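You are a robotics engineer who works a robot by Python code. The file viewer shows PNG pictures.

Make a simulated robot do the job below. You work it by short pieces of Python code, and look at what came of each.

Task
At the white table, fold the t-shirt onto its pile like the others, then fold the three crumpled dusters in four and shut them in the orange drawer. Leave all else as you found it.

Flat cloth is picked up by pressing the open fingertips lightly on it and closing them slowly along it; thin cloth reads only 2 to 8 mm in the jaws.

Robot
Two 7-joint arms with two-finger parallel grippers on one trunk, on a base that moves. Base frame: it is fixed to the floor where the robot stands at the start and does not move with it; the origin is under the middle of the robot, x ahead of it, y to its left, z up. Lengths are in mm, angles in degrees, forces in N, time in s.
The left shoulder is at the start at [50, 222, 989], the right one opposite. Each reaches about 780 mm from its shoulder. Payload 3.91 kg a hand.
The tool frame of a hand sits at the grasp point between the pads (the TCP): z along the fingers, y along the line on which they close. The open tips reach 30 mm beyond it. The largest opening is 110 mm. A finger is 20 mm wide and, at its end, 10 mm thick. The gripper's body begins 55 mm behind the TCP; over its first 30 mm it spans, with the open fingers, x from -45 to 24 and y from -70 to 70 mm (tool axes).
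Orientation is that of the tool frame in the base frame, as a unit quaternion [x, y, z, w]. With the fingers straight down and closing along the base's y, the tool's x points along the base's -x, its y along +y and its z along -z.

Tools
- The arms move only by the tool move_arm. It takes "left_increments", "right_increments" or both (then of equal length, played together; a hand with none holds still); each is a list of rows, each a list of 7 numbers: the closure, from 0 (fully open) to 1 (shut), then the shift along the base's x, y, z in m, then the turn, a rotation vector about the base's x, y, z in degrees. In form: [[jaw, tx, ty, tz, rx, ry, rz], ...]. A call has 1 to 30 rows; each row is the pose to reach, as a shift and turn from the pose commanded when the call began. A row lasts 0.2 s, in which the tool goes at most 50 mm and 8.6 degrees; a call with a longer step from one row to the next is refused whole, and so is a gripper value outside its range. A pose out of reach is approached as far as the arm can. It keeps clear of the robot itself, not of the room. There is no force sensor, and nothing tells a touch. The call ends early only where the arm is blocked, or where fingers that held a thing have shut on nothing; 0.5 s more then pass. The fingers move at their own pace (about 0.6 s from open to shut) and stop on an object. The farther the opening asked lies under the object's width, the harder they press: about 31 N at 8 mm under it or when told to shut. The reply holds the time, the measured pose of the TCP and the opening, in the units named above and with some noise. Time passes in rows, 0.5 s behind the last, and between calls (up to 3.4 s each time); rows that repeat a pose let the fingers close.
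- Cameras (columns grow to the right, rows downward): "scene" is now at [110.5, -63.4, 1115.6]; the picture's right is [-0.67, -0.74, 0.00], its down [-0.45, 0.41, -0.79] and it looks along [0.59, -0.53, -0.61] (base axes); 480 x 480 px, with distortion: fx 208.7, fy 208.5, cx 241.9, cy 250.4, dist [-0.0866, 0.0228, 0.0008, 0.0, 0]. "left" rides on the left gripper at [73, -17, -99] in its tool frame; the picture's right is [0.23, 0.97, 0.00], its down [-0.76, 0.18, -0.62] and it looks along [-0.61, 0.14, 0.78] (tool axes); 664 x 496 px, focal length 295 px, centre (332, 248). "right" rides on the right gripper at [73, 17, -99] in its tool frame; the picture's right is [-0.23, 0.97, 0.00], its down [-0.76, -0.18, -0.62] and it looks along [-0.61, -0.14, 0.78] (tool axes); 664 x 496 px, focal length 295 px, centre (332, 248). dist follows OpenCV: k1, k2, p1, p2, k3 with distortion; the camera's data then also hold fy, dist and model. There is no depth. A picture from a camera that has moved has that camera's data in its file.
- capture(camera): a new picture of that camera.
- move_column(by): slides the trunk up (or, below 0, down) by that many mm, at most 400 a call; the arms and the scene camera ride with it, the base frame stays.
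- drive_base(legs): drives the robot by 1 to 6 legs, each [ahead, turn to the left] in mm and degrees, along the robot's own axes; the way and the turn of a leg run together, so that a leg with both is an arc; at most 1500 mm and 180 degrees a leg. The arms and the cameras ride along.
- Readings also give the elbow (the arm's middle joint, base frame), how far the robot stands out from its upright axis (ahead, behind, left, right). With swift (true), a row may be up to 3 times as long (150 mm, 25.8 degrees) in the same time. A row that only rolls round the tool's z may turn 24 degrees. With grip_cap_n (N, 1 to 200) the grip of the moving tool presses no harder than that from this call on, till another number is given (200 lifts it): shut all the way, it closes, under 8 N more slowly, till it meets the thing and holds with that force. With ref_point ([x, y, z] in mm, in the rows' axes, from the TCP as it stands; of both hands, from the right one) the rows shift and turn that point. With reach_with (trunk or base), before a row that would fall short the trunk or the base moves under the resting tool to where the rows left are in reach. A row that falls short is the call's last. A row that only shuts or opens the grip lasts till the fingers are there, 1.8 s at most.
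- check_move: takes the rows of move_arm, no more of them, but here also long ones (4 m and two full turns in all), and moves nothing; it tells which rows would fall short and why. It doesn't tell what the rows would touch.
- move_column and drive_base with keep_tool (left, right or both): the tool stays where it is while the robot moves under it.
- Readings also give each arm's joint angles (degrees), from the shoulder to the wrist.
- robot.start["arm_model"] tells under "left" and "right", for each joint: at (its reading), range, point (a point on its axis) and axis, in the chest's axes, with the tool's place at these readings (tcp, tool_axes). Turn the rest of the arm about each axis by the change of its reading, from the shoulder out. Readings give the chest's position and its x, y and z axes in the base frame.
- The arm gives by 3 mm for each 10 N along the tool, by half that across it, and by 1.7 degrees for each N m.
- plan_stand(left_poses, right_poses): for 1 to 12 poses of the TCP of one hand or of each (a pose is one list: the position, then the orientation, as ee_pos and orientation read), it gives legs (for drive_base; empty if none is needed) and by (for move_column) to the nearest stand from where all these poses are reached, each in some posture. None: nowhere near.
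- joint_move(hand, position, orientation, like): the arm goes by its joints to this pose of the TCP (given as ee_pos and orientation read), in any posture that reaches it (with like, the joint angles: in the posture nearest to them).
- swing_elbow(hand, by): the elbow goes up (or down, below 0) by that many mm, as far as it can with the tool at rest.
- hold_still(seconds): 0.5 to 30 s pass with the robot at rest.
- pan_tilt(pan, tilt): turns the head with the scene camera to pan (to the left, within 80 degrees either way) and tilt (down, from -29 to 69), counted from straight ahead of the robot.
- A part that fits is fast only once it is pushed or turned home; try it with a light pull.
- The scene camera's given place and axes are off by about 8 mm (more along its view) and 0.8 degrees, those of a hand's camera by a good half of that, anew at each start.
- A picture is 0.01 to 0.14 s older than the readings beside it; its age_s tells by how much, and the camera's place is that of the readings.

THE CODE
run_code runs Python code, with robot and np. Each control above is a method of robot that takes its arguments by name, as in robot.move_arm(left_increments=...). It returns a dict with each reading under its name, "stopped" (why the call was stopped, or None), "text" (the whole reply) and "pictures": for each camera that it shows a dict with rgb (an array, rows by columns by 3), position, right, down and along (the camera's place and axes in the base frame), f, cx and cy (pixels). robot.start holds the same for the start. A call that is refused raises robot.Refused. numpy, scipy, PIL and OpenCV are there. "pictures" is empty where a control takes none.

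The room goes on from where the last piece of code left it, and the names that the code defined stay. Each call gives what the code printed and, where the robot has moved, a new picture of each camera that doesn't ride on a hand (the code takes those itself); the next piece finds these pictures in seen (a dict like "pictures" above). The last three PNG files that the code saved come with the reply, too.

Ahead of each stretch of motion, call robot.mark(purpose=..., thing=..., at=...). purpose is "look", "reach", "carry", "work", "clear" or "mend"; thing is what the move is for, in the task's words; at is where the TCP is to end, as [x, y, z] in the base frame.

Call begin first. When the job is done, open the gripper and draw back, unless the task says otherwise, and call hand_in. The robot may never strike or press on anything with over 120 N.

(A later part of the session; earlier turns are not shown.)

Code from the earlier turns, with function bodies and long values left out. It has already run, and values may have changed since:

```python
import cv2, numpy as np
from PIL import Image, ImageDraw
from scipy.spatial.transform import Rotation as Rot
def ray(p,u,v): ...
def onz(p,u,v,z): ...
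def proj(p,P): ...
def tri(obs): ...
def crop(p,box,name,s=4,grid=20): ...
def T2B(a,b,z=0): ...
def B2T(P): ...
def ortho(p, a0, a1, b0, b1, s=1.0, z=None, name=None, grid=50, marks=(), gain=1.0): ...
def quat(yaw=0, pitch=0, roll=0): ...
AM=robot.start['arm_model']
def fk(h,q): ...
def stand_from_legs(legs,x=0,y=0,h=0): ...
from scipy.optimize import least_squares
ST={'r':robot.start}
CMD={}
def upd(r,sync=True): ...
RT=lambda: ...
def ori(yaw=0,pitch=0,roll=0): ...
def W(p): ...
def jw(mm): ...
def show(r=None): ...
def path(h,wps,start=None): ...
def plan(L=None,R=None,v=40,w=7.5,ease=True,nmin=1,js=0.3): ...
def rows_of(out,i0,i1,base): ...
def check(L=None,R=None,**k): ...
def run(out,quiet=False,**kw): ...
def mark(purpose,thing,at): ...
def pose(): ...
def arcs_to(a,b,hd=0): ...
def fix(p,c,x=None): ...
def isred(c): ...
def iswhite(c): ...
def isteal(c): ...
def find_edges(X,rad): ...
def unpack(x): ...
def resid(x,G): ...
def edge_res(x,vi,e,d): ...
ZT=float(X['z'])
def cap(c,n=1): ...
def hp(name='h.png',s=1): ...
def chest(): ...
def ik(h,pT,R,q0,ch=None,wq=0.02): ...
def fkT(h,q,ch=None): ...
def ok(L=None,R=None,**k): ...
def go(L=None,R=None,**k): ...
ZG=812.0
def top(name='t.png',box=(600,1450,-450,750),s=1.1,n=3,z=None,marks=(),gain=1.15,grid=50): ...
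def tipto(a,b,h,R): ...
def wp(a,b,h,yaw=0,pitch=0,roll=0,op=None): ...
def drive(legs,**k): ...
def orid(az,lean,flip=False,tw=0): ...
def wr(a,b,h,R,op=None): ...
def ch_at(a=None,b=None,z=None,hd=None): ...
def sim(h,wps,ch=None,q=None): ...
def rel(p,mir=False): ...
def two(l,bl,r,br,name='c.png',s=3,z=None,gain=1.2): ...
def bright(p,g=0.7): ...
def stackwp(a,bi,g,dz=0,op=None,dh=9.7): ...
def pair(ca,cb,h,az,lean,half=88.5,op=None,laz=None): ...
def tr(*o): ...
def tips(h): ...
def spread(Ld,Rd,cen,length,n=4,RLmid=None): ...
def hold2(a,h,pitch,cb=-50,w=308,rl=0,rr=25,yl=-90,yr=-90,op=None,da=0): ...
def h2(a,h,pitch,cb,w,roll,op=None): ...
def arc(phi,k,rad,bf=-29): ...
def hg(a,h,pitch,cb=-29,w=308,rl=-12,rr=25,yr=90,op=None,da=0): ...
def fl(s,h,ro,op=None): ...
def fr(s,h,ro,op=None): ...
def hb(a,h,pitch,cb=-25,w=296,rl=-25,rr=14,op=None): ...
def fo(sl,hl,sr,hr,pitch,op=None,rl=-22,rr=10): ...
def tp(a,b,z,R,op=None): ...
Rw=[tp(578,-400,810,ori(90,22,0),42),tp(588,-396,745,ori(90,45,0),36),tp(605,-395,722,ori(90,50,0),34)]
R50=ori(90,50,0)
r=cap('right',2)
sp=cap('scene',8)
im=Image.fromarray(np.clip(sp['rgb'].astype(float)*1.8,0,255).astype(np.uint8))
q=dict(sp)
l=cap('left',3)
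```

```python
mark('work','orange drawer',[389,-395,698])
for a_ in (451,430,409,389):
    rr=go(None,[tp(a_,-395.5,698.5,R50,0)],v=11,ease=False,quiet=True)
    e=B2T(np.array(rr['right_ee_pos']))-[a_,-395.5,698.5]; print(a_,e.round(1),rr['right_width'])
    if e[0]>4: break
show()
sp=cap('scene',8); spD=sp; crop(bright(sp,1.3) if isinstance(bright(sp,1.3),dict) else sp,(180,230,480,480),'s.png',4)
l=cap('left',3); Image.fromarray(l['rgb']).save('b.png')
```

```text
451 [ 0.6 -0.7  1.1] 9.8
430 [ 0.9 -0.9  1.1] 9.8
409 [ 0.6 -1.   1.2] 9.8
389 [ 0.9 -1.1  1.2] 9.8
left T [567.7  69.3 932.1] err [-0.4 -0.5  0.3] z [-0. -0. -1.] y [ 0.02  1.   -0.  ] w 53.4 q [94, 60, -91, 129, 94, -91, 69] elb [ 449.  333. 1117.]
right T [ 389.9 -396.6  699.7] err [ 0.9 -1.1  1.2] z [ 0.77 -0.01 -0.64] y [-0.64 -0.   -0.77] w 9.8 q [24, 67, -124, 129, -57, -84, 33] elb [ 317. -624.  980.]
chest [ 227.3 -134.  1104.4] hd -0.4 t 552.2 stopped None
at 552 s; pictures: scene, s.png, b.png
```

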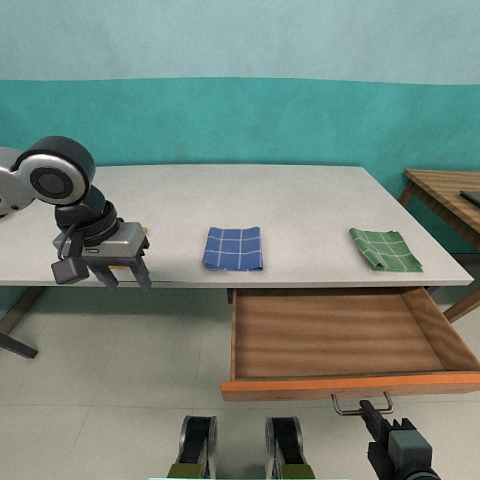

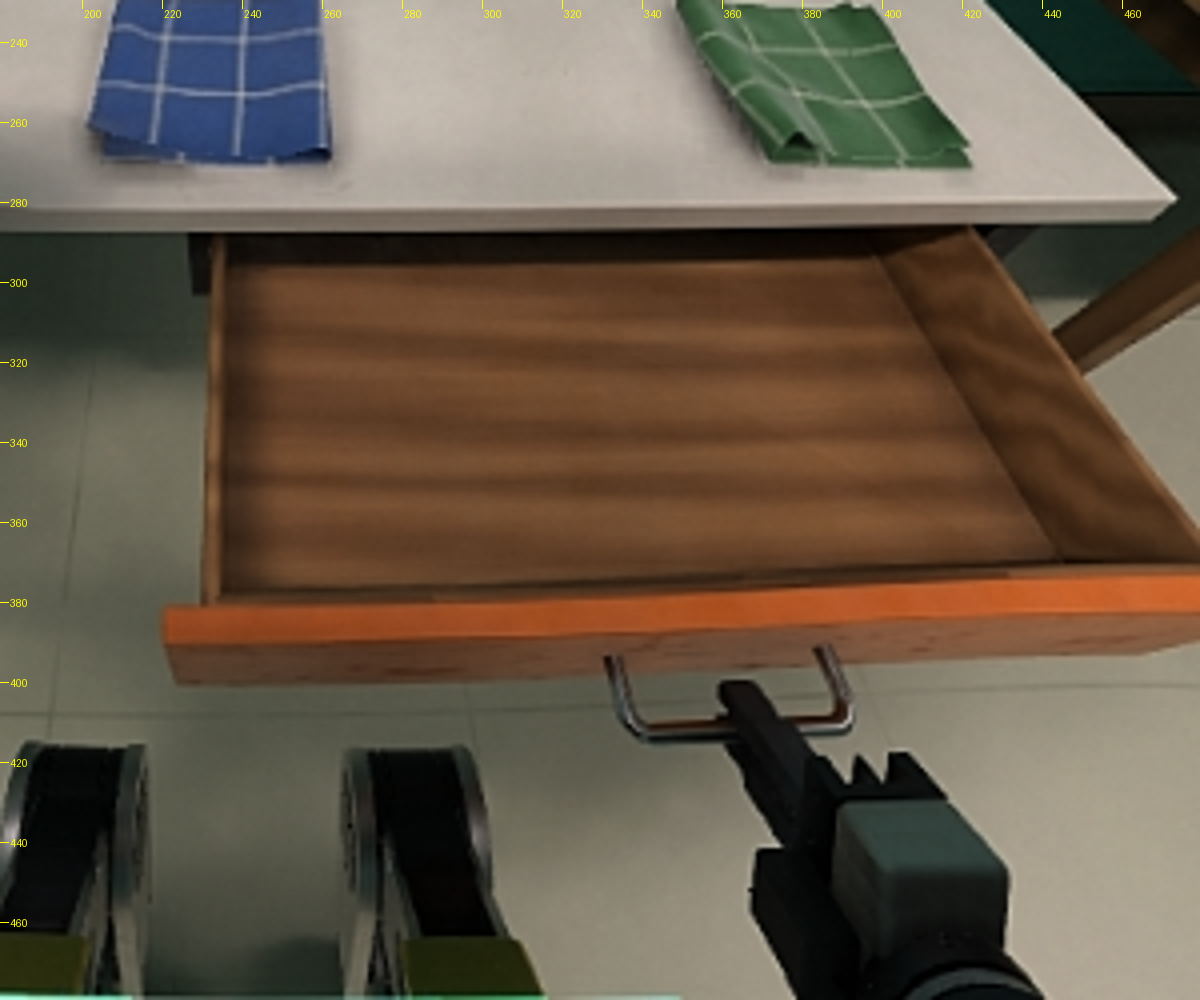

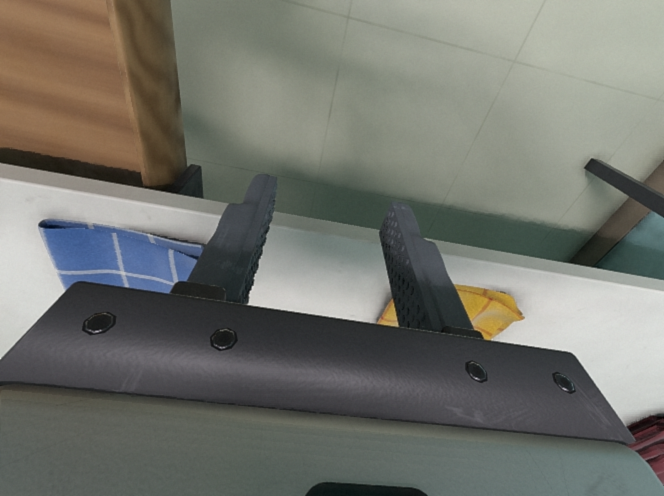

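```python
Rw=[tp(389,-395.5,698.5,R50,34),tp(364,-400,720,ori(90,50,0),36),tp(368,-470,770,ori(80,42,8),40),tp(430,-550,825,ori(55,20,8),42),tp(580,-550,870,ori(25,5,2),42),tp(740,-510,880,ori(5,0,-2),42),wp(790,-503,48,0,0,-3,42)]
q=sim('right',Rw)
L0=CMD['left']; pl=B2T(L0[0])
Lw=[(pl,L0[1],53),(pl,L0[1],53),tp(590,85,930,ori(0,0,0),52),tp(640,120,922,ori(0,0,1),48),tp(710,160,905,ori(0,0,2),45),tp(770,185,880,ori(0,0,3),42),wp(795,192,48,0,0,3,42)]
sim('left',Lw[2:])
try: ok(Lw,Rw,v=[15,20,35,42,42,42,30],js=0.2); print('ok')
except Exception as e: print(e)
```

```text
right [ 389. -396.  698.] [  24   67 -125  129  -57  -83   33] err 0.0 elb [ 317. -625.  980.] wr [ 243. -395.  821.]
right [ 364. -400.  720.] [  22   70 -127  133  -62  -86   33] err 0.0 elb [ 305. -631.  992.] wr [ 218. -400.  842.]
right [ 368. -470.  770.] [  20  104 -116  139  -73  -48   58] err 0.0 elb [ 246. -649. 1155.] wr [ 242. -496.  910.]
right [ 430. -550.  825.] [  4 128 -69 136 -41  -2  88] err 0.0 elb [ 270. -603. 1273.] wr [ 366. -576. 1002.]
right [ 580. -550.  870.] [-31 147 -21 114 -25  23 141] err 0.0 elb [ 416. -526. 1306.] wr [ 563. -556. 1059.]
right [ 740. -510.  880.] [-57 147  13  73 -34  54 172] err 16.0 elb [ 496. -517. 1225.] wr [ 740. -523. 1070.]
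right [ 790. -501.  860.] [-66 147  21  62 -34  55 172] err 32.9 elb [ 514. -514. 1190.] wr [ 767. -526. 1053.]
left [590.  85. 930.] [ 94  60 -91 124  93 -91  64] err 0.0 elb [ 446.  335. 1115.] wr [ 590.   85. 1120.]
left [640. 120. 922.] [ 93  60 -92 112  91 -91  52] err 0.0 elb [ 449.  333. 1113.] wr [ 640.  117. 1112.]
left [710. 160. 905.] [ 91  54 -94  92  89 -89  38] err 0.0 elb [ 471.  316. 1107.] wr [ 710.  153. 1095.]
left [770. 185. 880.] [ 89  45 -94  71  88 -86  26] err 0.0 elb [ 504.  284. 1097.] wr [ 770.  175. 1070.]
left [795. 190. 860.] [ 86  40 -95  60  88 -84  21] err 0.0 elb [ 520.  262. 1087.] wr [ 795.  180. 1050.]
CHECK: right hand would fall short: row 19, 20, 21, 22 (row 19: joint 2, 7 at its end (1 is at the shoulder); short by 21.0 mm and 3.0 degrees; another posture of the arm reaches the last pose; with reach_with the robot looks for a place from which the rows are in reach)
at 552 s; pictures: scene
```

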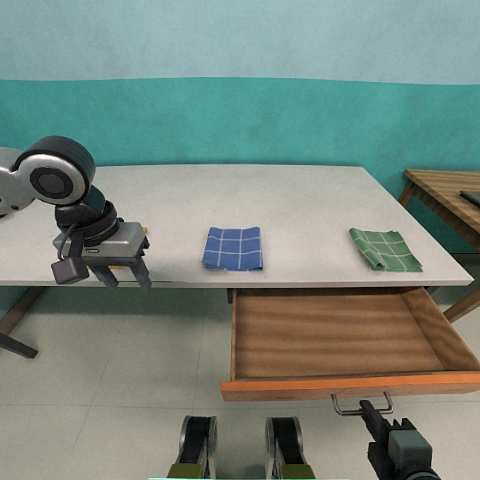

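```python
print(AM['right']['range'])
def handpts(P,Rm,op=36):
    o=op/2+12
    loc=np.array([[x,y,30] for x in(-10,10) for y in(-o,o)]+[[x,y,z] for x in(-45,24) for y in(-72,72) for z in(-55,-90)]+[[92,35,-85],[92,0,-85],[92,35,-118],[92,0,-118],[0,0,-15]],float)
    return P+loc@Rm.T
q0=np.array(ST['r']['right_joint angles'])
qa,_=ik('right',np.array([364,-398,720.]),R50,q0)
qb,e=ik('right',*wp(790,-503,48,0,0,-3,42)[:2],np.array([86,45,-100,62,88,-84,10.])); print(qb.round(),e)
out=fkT('right',qa); print(out[0],type(out[1]))
```

```text
[[-66.0, 170.0], [-23.0, 147.0], [-147.0, 147.0], [2.0, 144.0], [-164.0, 164.0], [-115.0, 115.0], [-172.0, 172.0]]
[ 87.  42. -97.  57.  90. -82.  15.] 0.0014336754941727508
[ 363.98 -397.95  720.02] <class 'numpy.ndarray'>
at 552 s; pictures: none, as the robot has not moved
```

```python
CH=chest()
def pen(X):
    # penetration measure against drawer (front + box) and table, with margins
    d1=np.minimum(X[:,0]-415,775-X[:,2]); d2=np.minimum(X[:,0]-645,812-X[:,2]); d3=np.minimum(X[:,0]-385,712-X[:,2])
    return np.maximum(np.c_[d1,d2,d3],0).ravel()
N=10
def unpack(x): return np.vstack([qa,x.reshape(N-1,7),qb])
def f(x):
    Q=unpack(x); res=[np.diff(Q,axis=0).ravel()*1.0,np.diff(Q,2,axis=0).ravel()*1.5]; Ps=[]
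    for i in range(len(Q)):
        P,Rm,_=fkT('right',Q[i],CH); Ps.append(P)
        if 0<i<N: res.append(pen(handpts(P,Rm))*3)
        if i<N:
            P2,R2,_=fkT('right',(Q[i]+Q[i+1])/2,CH); res.append(pen(handpts(P2,R2))*3*(0.3 if i==0 else 1))
    res.append(np.diff(np.array(Ps),axis=0).ravel()*0.3)
    return np.concatenate(res)
rg=np.array(AM['right']['range']); lo=np.tile(rg[:,0]+8,N-1); hi=np.tile(rg[:,1]-6,N-1)
x0=np.linspace(qa,qb,N+1)[1:-1].ravel()
s=least_squares(f,np.clip(x0,lo+.1,hi-.1),bounds=(lo,hi),max_nfev=40)
Q=unpack(s.x); PW=[]
for q in Q:
    P,Rm,pts=fkT('right',q,CH); X=handpts(P,Rm)
    print(q.round().astype(int),P.round(),Rm[:,2].round(2),Rm[:,1].round(2),'pen',pen(X).max().round(1),'elb',pts[3].round(),'wr',pts[5].round())
    PW.append((P,RT()*Rot.from_matrix(Rm),40))
```

```text
[  21   70 -127  133  -62  -86   33] [ 364. -398.  720.] [ 0.77  0.   -0.64] [-0.64  0.   -0.77] pen 0.0 elb [ 306. -630.  990.] wr [ 218. -398.  842.]
[  26   76 -127  136  -45  -94   30] [ 367. -471.  728.] [ 0.66 -0.32 -0.68] [-0.72 -0.   -0.7 ] pen 0.0 elb [ 303. -641. 1019.] wr [ 242. -410.  857.]
[  32   81 -125  138  -28 -101   27] [ 366. -539.  748.] [ 0.49 -0.61 -0.63] [-0.77  0.03 -0.63] pen 0.0 elb [ 297. -648. 1046.] wr [ 272. -424.  866.]
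[  41   86 -121  138  -12 -106   24] [ 381. -591.  777.] [ 0.32 -0.79 -0.52] [-0.78  0.1  -0.62] pen 0.7 elb [ 291. -652. 1069.] wr [ 321. -440.  876.]
[  51   88 -115  138    5 -107   20] [ 405. -607.  797.] [ 0.16 -0.84 -0.52] [-0.76  0.24 -0.61] pen 0.0 elb [ 291. -653. 1079.] wr [ 376. -447.  896.]
[  61   87 -109  134   22 -107   17] [ 450. -611.  815.] [ 0.05 -0.82 -0.57] [-0.7   0.38 -0.61] pen 0.9 elb [ 302. -653. 1081.] wr [ 441. -455.  923.]
[  70   80 -105  126   38 -106   15] [ 501. -601.  820.] [-0.05 -0.76 -0.65] [-0.65  0.52 -0.56] pen 0.0 elb [ 337. -647. 1075.] wr [ 510. -457.  944.]
[  76   72 -102  114   54 -105   13] [ 554. -584.  824.] [-0.15 -0.65 -0.75] [-0.57  0.67 -0.47] pen 0.0 elb [ 379. -635. 1074.] wr [ 583. -462.  966.]
[  81   64 -100   98   68 -101   13] [ 612. -563.  831.] [-0.23 -0.48 -0.85] [-0.44  0.83 -0.35] pen 0.0 elb [ 421. -616. 1079.] wr [ 656. -472.  992.]
[ 86  54 -98  79  81 -94  13] [ 696. -535.  849.] [-0.18 -0.26 -0.95] [-0.23  0.95 -0.22] pen 0.6 elb [ 465. -586. 1088.] wr [ 729. -485. 1029.]
[ 87  42 -97  57  90 -82  15] [ 790. -501.  860.] [-0.   -0.05 -1.  ] [-0.    1.   -0.05] pen 0.0 elb [ 509. -542. 1091.] wr [ 790. -491. 1050.]
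at 552 s; pictures: none, as the robot has not moved
```

```python
Rw=[tp(389,-395.5,698.5,R50,34),tp(364,-399,720,R50,36)]+[(P,R_,42) for P,R_,_ in PW[1:-1]]+[wp(790,-503,48,0,0,-3,42)]
sim('right',Rw)
n=len(Rw); pe=wp(795,192,48,0,0,3,42)
Lw=[(pl,L0[1],53)]*2
for i in range(1,n-1):
    t=i/(n-2); P=pl+(pe[0]-pl)*t; P[2]=pl[2]+(pe[0][2]-pl[2])*t**2
    Lw.append((P,ori(0,0,3*t),53-11*t))
kw=dict(v=[15,20]+[42]*(n-3)+[35],js=0.2,w=8)
try: ok(Lw,Rw,**kw); print('ok', len(plan(Lw,Rw,**kw)['right'][0]))
except Exception as e: print(e)
```

```text
right [ 389. -396.  698.] [  24   67 -125  129  -57  -83   33] err 0.0 elb [ 317. -625.  980.] wr [ 243. -395.  821.]
right [ 364. -399.  720.] [  21   70 -127  133  -62  -86   33] err 0.0 elb [ 305. -631.  991.] wr [ 218. -399.  842.]
right [ 367. -471.  728.] [  24   76 -124  136  -46  -93   29] err 0.0 elb [ 299. -642. 1019.] wr [ 242. -410.  857.]
right [ 366. -539.  748.] [  27   82 -119  138  -29 -100   26] err 0.0 elb [ 292. -649. 1046.] wr [ 272. -424.  866.]
right [ 381. -591.  777.] [  34   86 -113  138  -12 -105   23] err 0.0 elb [ 288. -652. 1068.] wr [ 320. -440.  876.]
right [ 405. -607.  797.] [  41   88 -105  138    5 -107   20] err 0.0 elb [ 289. -653. 1078.] wr [ 376. -447.  896.]
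right [ 450. -611.  815.] [  49   87  -97  134   21 -107   16] err 0.0 elb [ 300. -653. 1078.] wr [ 441. -455.  923.]
right [ 501. -601.  820.] [  55   81  -90  126   36 -108   13] err 0.0 elb [ 330. -647. 1066.] wr [ 510. -457.  944.]
right [ 554. -584.  824.] [  60   72  -83  114   50 -109   10] err 0.0 elb [ 369. -635. 1052.] wr [ 583. -461.  966.]
right [ 612. -563.  831.] [  64   64  -78   98   61 -109    9] err 0.0 elb [ 411. -615. 1042.] wr [ 656. -472.  992.]
right [ 696. -535.  849.] [  68   53  -71   79   67 -104   10] err 0.0 elb [ 458. -583. 1039.] wr [ 729. -485. 1029.]
right [ 790. -501.  860.] [ 73  40 -66  57  69 -94  13] err 0.0 elb [ 505. -536. 1040.] wr [ 790. -491. 1050.]
ok 23
at 552 s; pictures: scene
```

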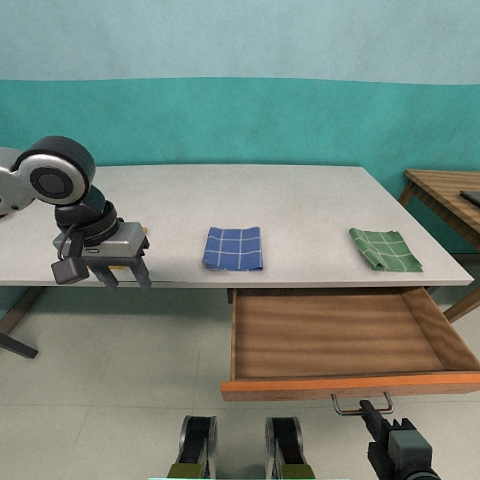

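```python
mark('clear','orange drawer',[364,-399,720])
go(None,[Rw[0]],js=0.4,ease=False,quiet=True)
mark('reach','green duster',[790,-503,ZG+48])
kw['v']=kw['v'][1:]
go(Lw[1:],Rw[1:],**kw)
l,r=hp()
```

```text
left T [794.5 189.6 860. ] err [-0.5 -0.9  0. ] z [ 0.    0.05 -1.  ] y [0.   1.   0.05] w 41.3 q [86, 40, -95, 60, 88, -84, 21] elb [ 520.  262. 1087.]
right T [ 790.4 -502.1  860.5] err [ 0.4 -0.7  0.5] z [-0.   -0.05 -1.  ] y [ 0.    1.   -0.05] w 40.6 q [70, 39, -60, 56, 65, -96, 12] elb [ 505. -532. 1031.]
chest [ 227.1 -134.1 1104. ] hd -0.4 t 558.6 stopped None
at 559 s; pictures: scene, h.png
```

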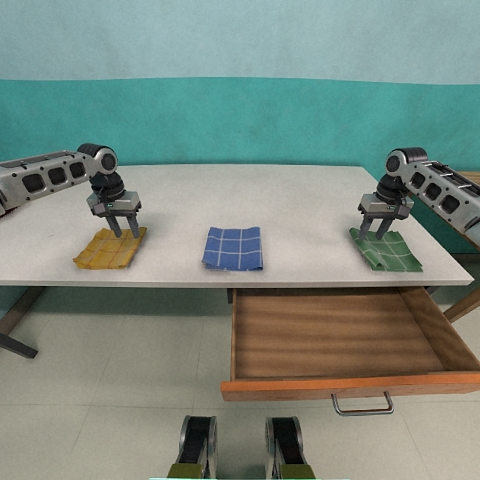

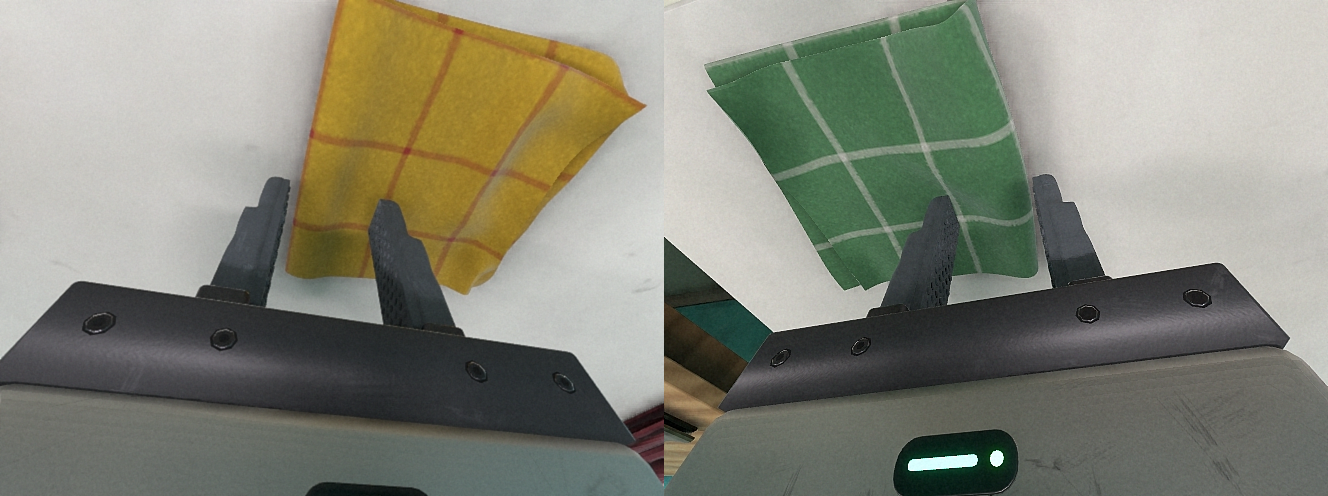

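```python
l=cap('left',2);r=cap('right',2)
two(l,(680,910,140,380),r,(680,910,-690,-450),s=3,z=ZT+8)
crop(l,(420,0,664,310),'a.png',3.5)
sp=cap('scene',6); crop(sp,(60,210,170,280),'s.png',10)
```

```text
at 559 s; pictures: c.png, a.png, s.png
```

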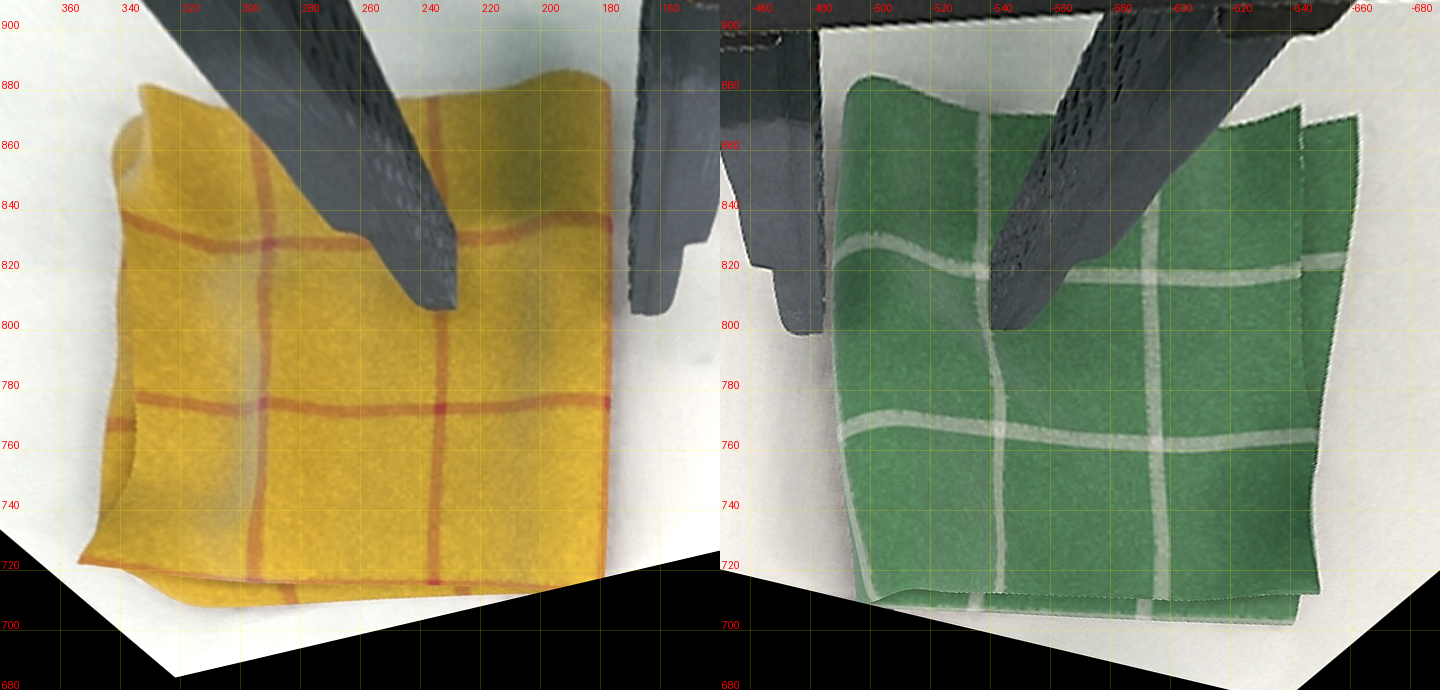

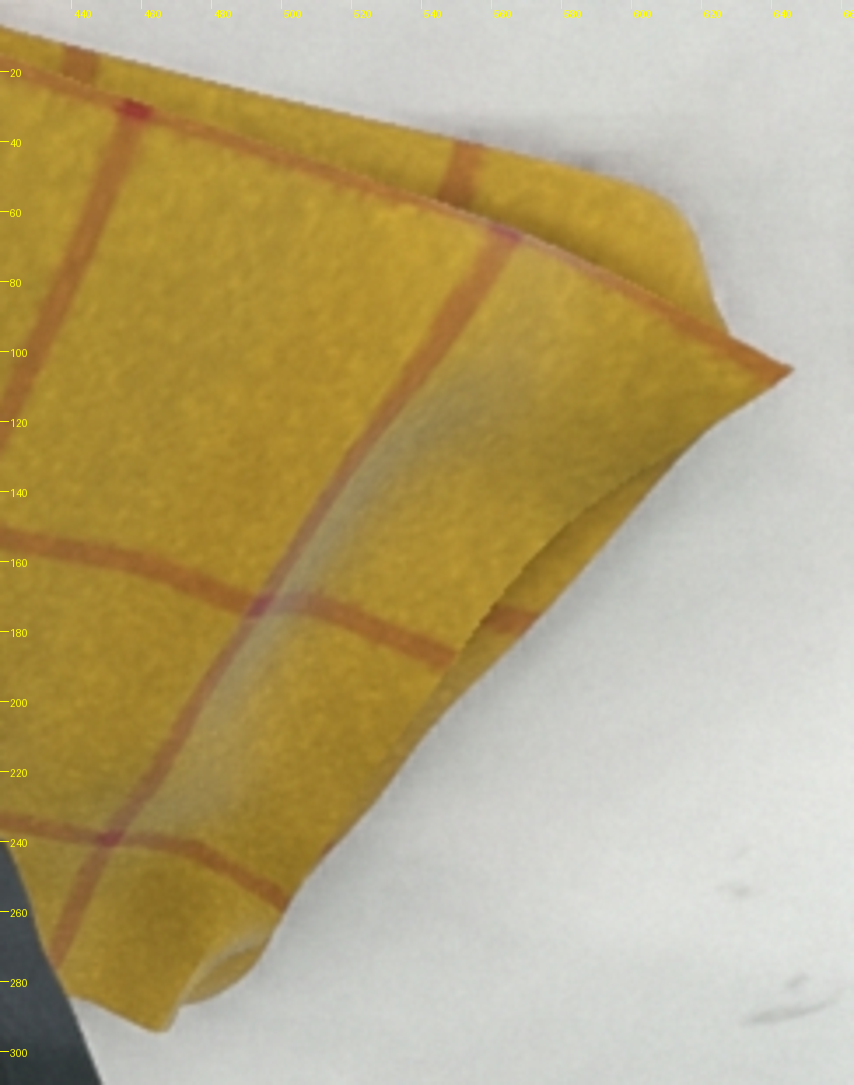

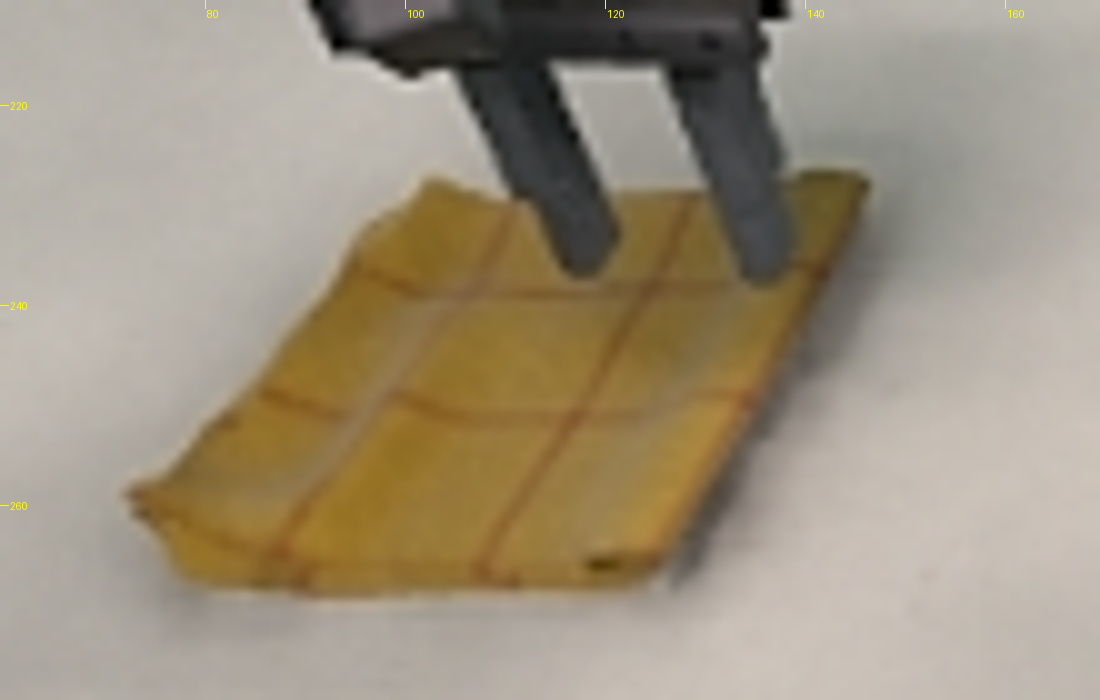

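```python
mark('reach','yellow and green dusters',[796,189,ZG-1])
go([wp(796,189,22,0,0,3,37),wp(796,189,-1.3,0,0,3,37)],[wp(790,-499,22,0,0,-3,37),wp(790,-499,-1.3,0,0,-3,37)],v=[20,10],ease=False)
mark('work','yellow and green dusters',[796,204,ZG-1])
go([wp(796,198,-1.2,0,0,4,19),wp(796,204,-0.8,0,0,5,6),wp(796,204,-0.5,0,0,5,0)],[wp(790,-508,-1.2,0,0,-4,19),wp(790,-514,-0.8,0,0,-5,6),wp(790,-514,-0.5,0,0,-5,0)],js=0.05,ease=False)
l,r=hp()
```

```text
left T [795.6 186.9 812.2] err [-0.4 -0.6  1.5] z [ 0.    0.05 -1.  ] y [0.   1.   0.05] w 38.6 q [81, 38, -94, 57, 87, -78, 20] elb [ 524.  253. 1064.]
right T [ 790.3 -497.3  812. ] err [0.3 0.1 1.3] z [ 0.   -0.05 -1.  ] y [ 0.    1.   -0.05] w 36.7 q [66, 37, -60, 53, 63, -90, 11] elb [ 504. -524. 1011.]
chest [ 226.8 -134.  1104.2] hd -0.4 t 559.8 stopped None
left T [795.1 201.  812.7] err [-0.9 -0.4  1.3] z [ 0.    0.08 -1.  ] y [0.   1.   0.08] w 12.5 q [81, 38, -95, 56, 85, -79, 19] elb [ 523.  255. 1064.]
right T [ 790.4 -510.6  814.4] err [0.4 0.8 3. ] z [ 0.   -0.08 -1.  ] y [-0.    1.   -0.08] w 9.8 q [66, 38, -60, 53, 62, -90, 10] elb [ 504. -526. 1013.]
chest [ 226.5 -133.7 1104. ] hd -0.4 t 561.5 stopped None
at 562 s; pictures: scene, h.png
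```

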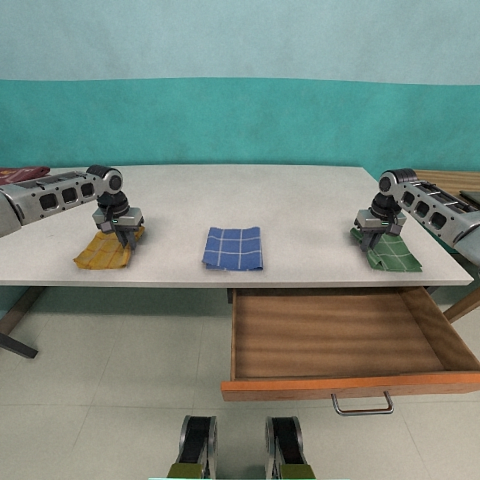

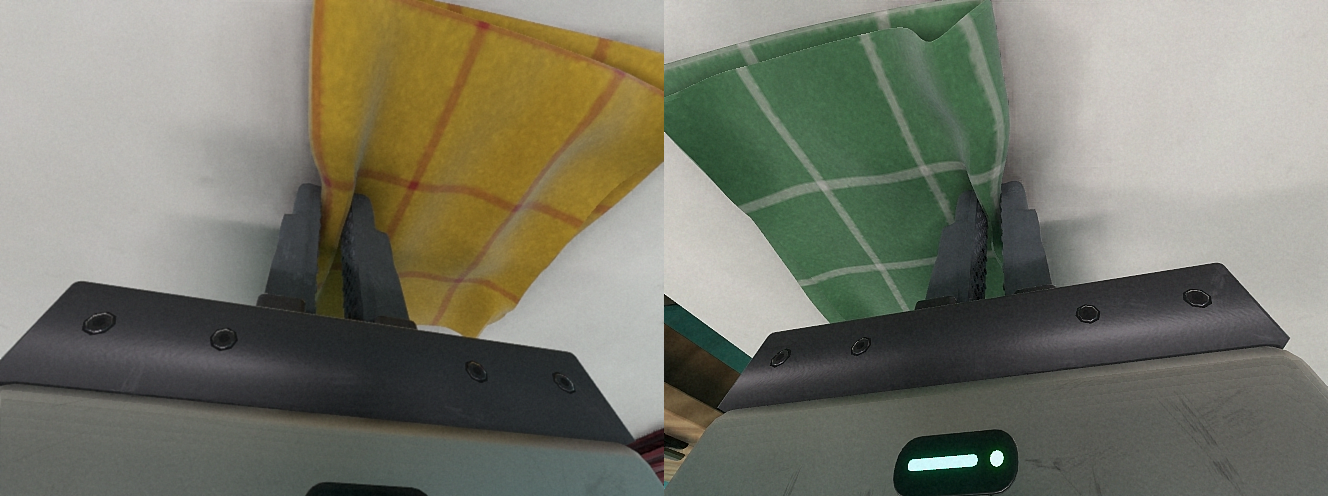

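```python
mark('carry','yellow and green dusters',[780,235,ZG+175])
go([wp(796,208,20,0,0,5,0),wp(794,228,90,0,0,3,0),wp(780,235,175,0,0,0,0)],[wp(790,-518,20,0,0,-5,0),wp(788,-538,90,0,0,-3,0),wp(775,-548,175,0,0,0,0)],v=[12,22,22])
l,r=hp()
sp=cap('scene',4); crop(sp,(20,120,480,300),'s.png',3)
```

```text
left T [780.6 234.9 987.1] err [ 0.6 -0.1  0.1] z [ 0.  0. -1.] y [0. 1. 0.] w 12.1 q [98, 46, -91, 60, 92, -98, 14] elb [ 499.  286. 1137.]
right T [ 775.1 -548.   986.9] err [ 0.1  0.  -0.1] z [-0. -0. -1.] y [-0.  1. -0.] w 8.2 q [83, 44, -56, 54, 68, -110, 4] elb [ 501. -551. 1088.]
chest [ 227.3 -134.  1104.7] hd -0.4 t 564.9 stopped None
at 567 s; pictures: scene, h.png, s.png
```

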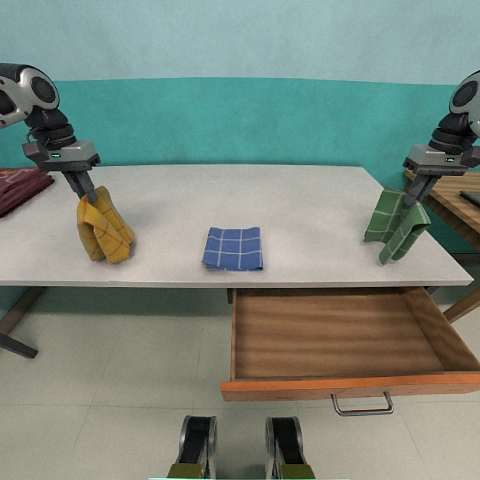

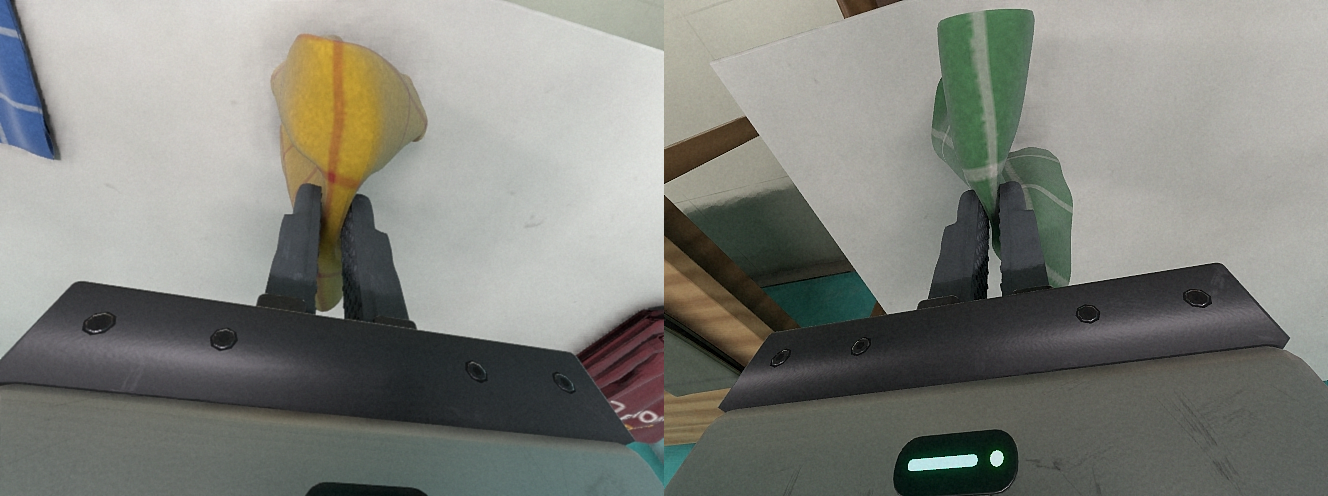

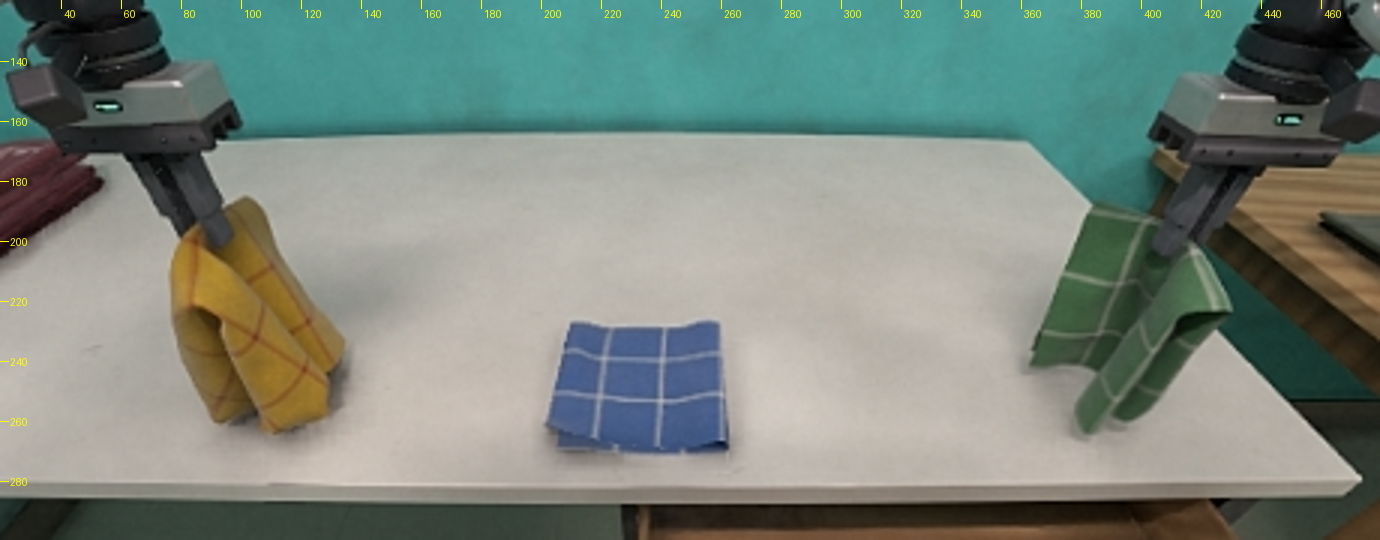

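```python
sp=cap('scene',8); l=cap('left',2); r=cap('right',2)
crop(sp,(60,175,150,275),'a.png',9); crop(sp,(350,175,445,275),'b.png',9)
for px in [(112,263),(93,260),(130,256),(134,237),(383,264),(396,260),(364,241)]:
    print(px,[np.round(B2T(onz(sp,*px,z))) for z in (785,805)])
HF=644-ZT+2   # h of the drawer floor, roughly
def dw(b,H,roll=0,a=570,op=0,pitch=0,yaw=0): return wp(a,b,644-782+H,yaw,pitch,roll,op)
Rw=[wp(700,-575,190,0,6,0,0),wp(590,-615,170,0,4,0,0),dw(-628,230),dw(-628,175),dw(-606,148,-3),dw(-568,118,-8),dw(-522,78,-14),dw(-488,40,-20),dw(-468,15,-24)]
sim('right',Rw)
Lw=[wp(700,150,192,0,3,0,0),wp(600,0,185,0,0,0,0),wp(570,-140,165,0,0,0,0),dw(-165,175),dw(-186,148),dw(-222,118,-2),dw(-265,78,-5),dw(-297,40,-8),dw(-316,15,-10)]
sim('left',Lw)
```

```text
(112, 263) [array([731., 230., 785.]), array([713., 213., 805.])]
(93, 260) [array([742., 293., 785.]), array([724., 273., 805.])]
(130, 256) [array([759., 188., 785.]), array([740., 173., 805.])]
(134, 237) [array([842., 207., 785.]), array([819., 191., 805.])]
(383, 264) [array([ 730., -541.,  785.]), array([ 713., -522.,  805.])]
(396, 260) [array([ 746., -590.,  785.]), array([ 728., -569.,  805.])]
(364, 241) [array([ 828., -525.,  785.]), array([ 806., -507.,  805.])]
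right [ 697. -575. 1002.] [  75   64  -51   83   78 -108   13] err 0.0 elb [ 415. -619. 1079.] wr [ 677. -575. 1191.]
right [ 588. -615.  982.] [ 69  89 -56 102  92 -99  12] err 0.0 elb [ 296. -654. 1108.] wr [ 575. -615. 1172.]
right [ 570. -628.  904.] [ 62  92 -65 102  90 -87   9] err 0.0 elb [ 283. -655. 1109.] wr [ 570. -628. 1094.]
right [ 570. -628.  849.] [ 57  91 -70 100  88 -77   9] err 0.0 elb [ 290. -655. 1102.] wr [ 570. -628. 1039.]
right [ 570. -604.  822.] [ 55  88 -72 105  82 -75  17] err 0.0 elb [ 300. -654. 1094.] wr [ 570. -594. 1012.]
right [ 570. -564.  792.] [ 52  83 -74 110  71 -76  31] err 0.0 elb [ 322. -650. 1075.] wr [ 570. -537.  980.]
right [ 570. -515.  751.] [ 50  73 -78 113  58 -80  45] err 0.0 elb [ 358. -636. 1039.] wr [ 570. -469.  935.]
right [ 570. -478.  712.] [ 47  62 -82 110  48 -86  54] err 0.0 elb [ 391. -611. 1000.] wr [ 570. -413.  891.]
right [ 570. -456.  686.] [ 46  55 -85 106  43 -89  59] err 0.0 elb [ 410. -589.  975.] wr [ 570. -378.  860.]
left [ 698.  150. 1004.] [101  56 -88  95  95 -98  41] err 0.0 elb [ 462.  321. 1141.] wr [ 688.  150. 1194.]
left [600.   0. 997.] [103  42 -88 116 103 -95  75] err 0.0 elb [ 508.  272. 1156.] wr [ 600.   -0. 1187.]
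left [ 570. -140.  977.] [101  16 -89 108 102 -90  93] err 0.0 elb [ 565.  149. 1162.] wr [ 570. -140. 1167.]
left [ 570. -165.  849.] [  89   10 -101  104   86  -79   95] err 0.0 elb [ 575.  118. 1094.] wr [ 570. -165. 1039.]
left [ 570. -186.  822.] [  86    6 -103   99   83  -77   95] err 0.0 elb [ 576.   95. 1078.] wr [ 570. -186. 1012.]
left [ 570. -221.  792.] [  82    0 -105   92   81  -74   95] err 0.0 elb [ 572.   65. 1056.] wr [ 570. -214.  982.]
left [ 570. -262.  752.] [  76   -7 -107   81   78  -68   92] err 0.0 elb [ 561.   30. 1027.] wr [ 570. -246.  941.]
left [ 570. -293.  714.] [  70  -12 -108   71   76  -63   89] err 0.0 elb [ 546.    4. 1001.] wr [ 570. -266.  902.]
left [ 570. -311.  689.] [  66  -16 -109   63   75  -59   86] err 0.0 elb [532. -13. 984.] wr [ 570. -278.  876.]
at 568 s; pictures: a.png, b.png
```

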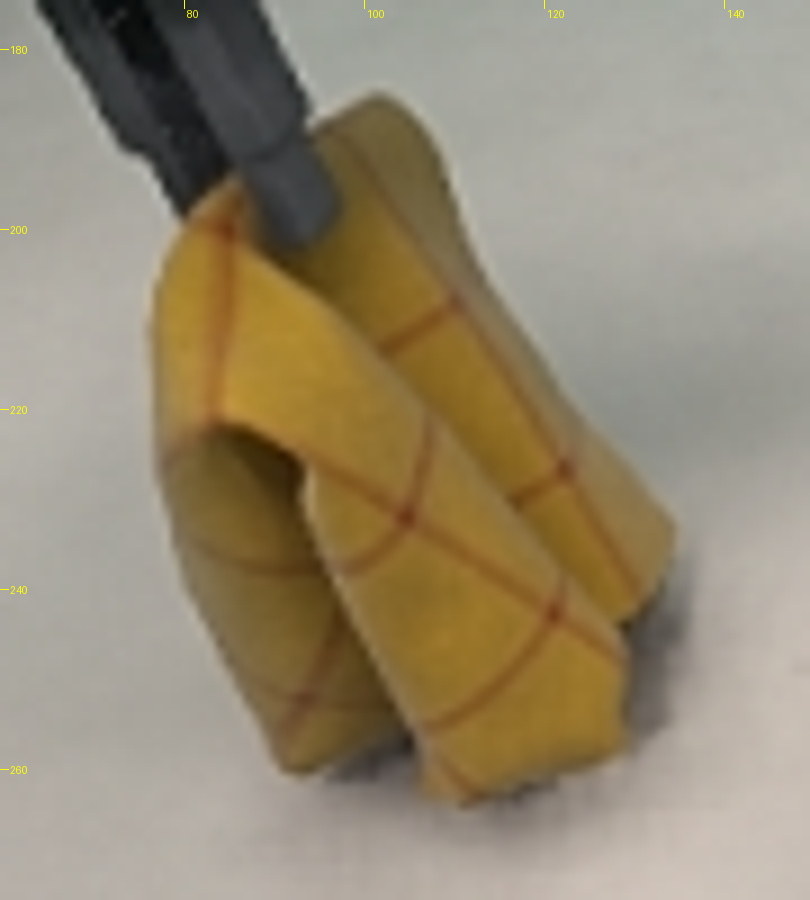

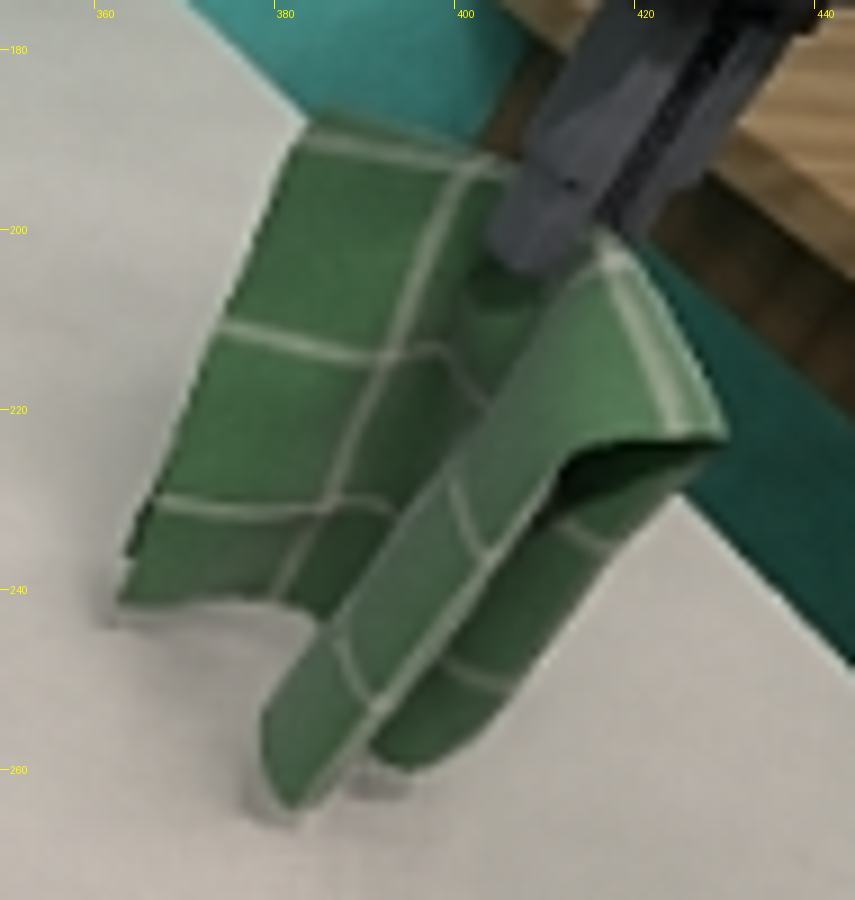

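```python
mark('carry','green duster',[570,-468,690])
Rw=[wp(705,-572,190,0,6,0,0),wp(600,-610,172,0,4,0,0),dw(-626,232,a=574),dw(-626,178,a=574),dw(-606,150,-3,a=574),dw(-568,118,-8,a=574),dw(-522,78,-14,a=574),dw(-488,40,-20,a=574),dw(-466,15,-24,a=574)]
pL=wp(780,235,175,0,0,0,0)
Lw=[wp(740,200,190,0,2,0,0),wp(680,120,192,0,2,0,0),wp(620,40,185,0,0,0,0),wp(590,0,178,0,0,0,0)]+[wp(585,-5,176,0,0,0,0)]*5
go(Lw,Rw,v=[32,32,26,18,18,18,18,18,14])
l,r=hp()
sp=cap('scene',4); crop(sp,(220,260,480,420),'s.png',5)
```

```text
left T [584.8  -4.8 988.4] err [-0.2  0.2  0.4] z [ 0.  0. -1.] y [0. 1. 0.] w 12.1 q [102, 42, -88, 120, 102, -95, 79] elb [ 509.  272. 1152.]
right T [ 574.1 -454.   686.8] err [ 0.1 -0.2  0.4] z [ 0.   -0.41 -0.91] y [ 0.    0.91 -0.41] w 8.6 q [43, 54, -80, 106, 41, -91, 57] elb [ 406. -586.  966.]
chest [ 227.1 -134.  1104.2] hd -0.4 t 573.9 stopped None
at 574 s; pictures: scene, h.png, s.png
```

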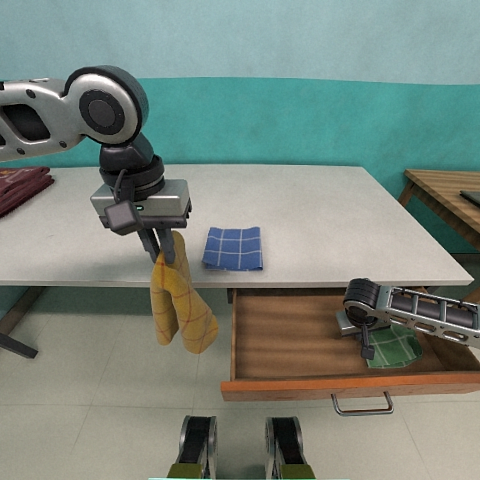

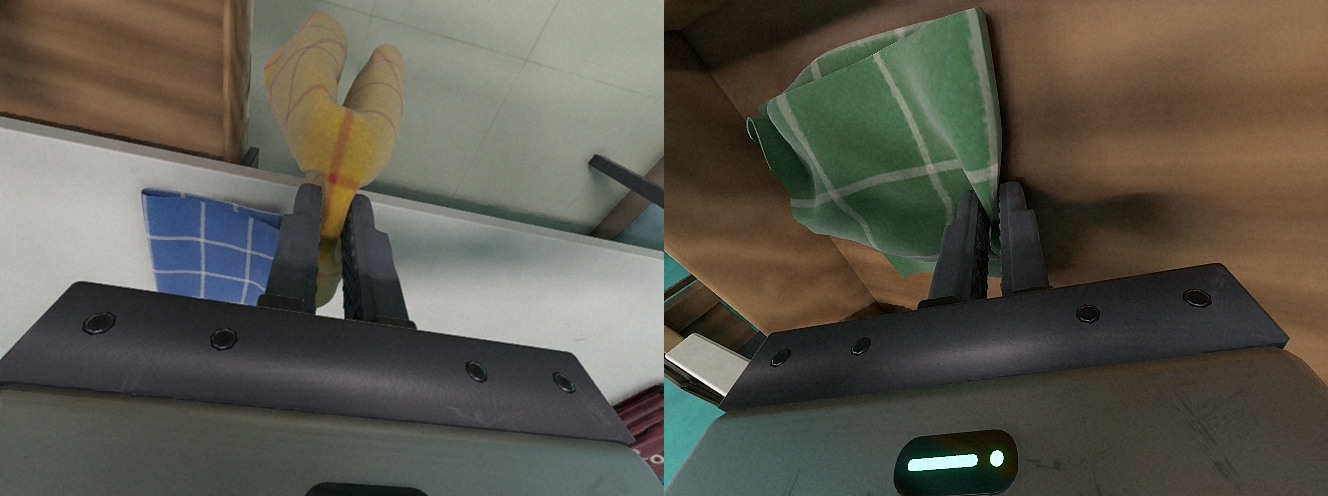

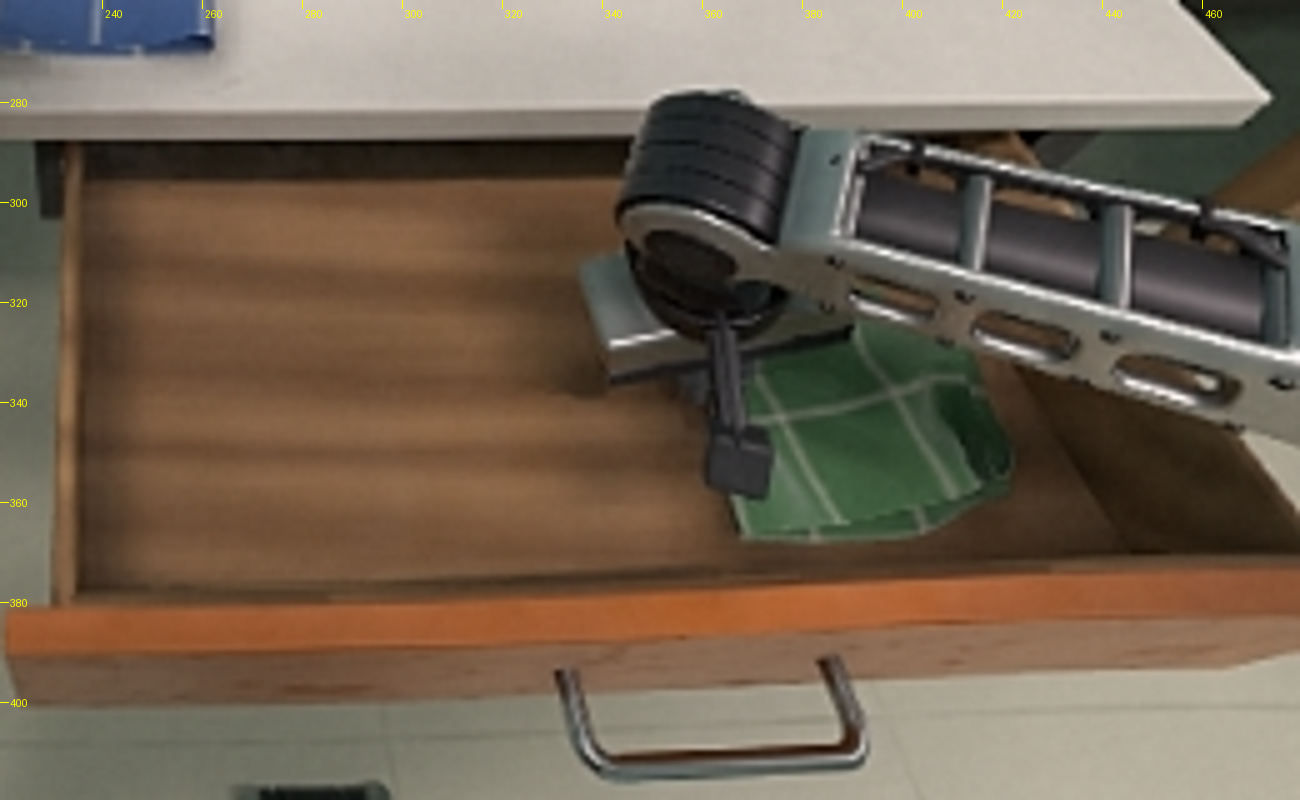

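```python
r=cap('right',3)
q=dict(r); q['rgb']=np.clip(r['rgb']*1.6,0,255).astype(np.uint8)
crop(q,(60,0,380,310),'a.png',3.5)
ortho(r,460,720,-700,-420,3.5,z=648,name='b.png',grid=20,gain=1.6)
sp=cap('scene',8); q=dict(sp); q['rgb']=np.clip(sp['rgb']*1.6,0,255).astype(np.uint8); crop(q,(345,310,440,380),'s.png',11)
```

```text
at 574 s; pictures: a.png, b.png, s.png
```

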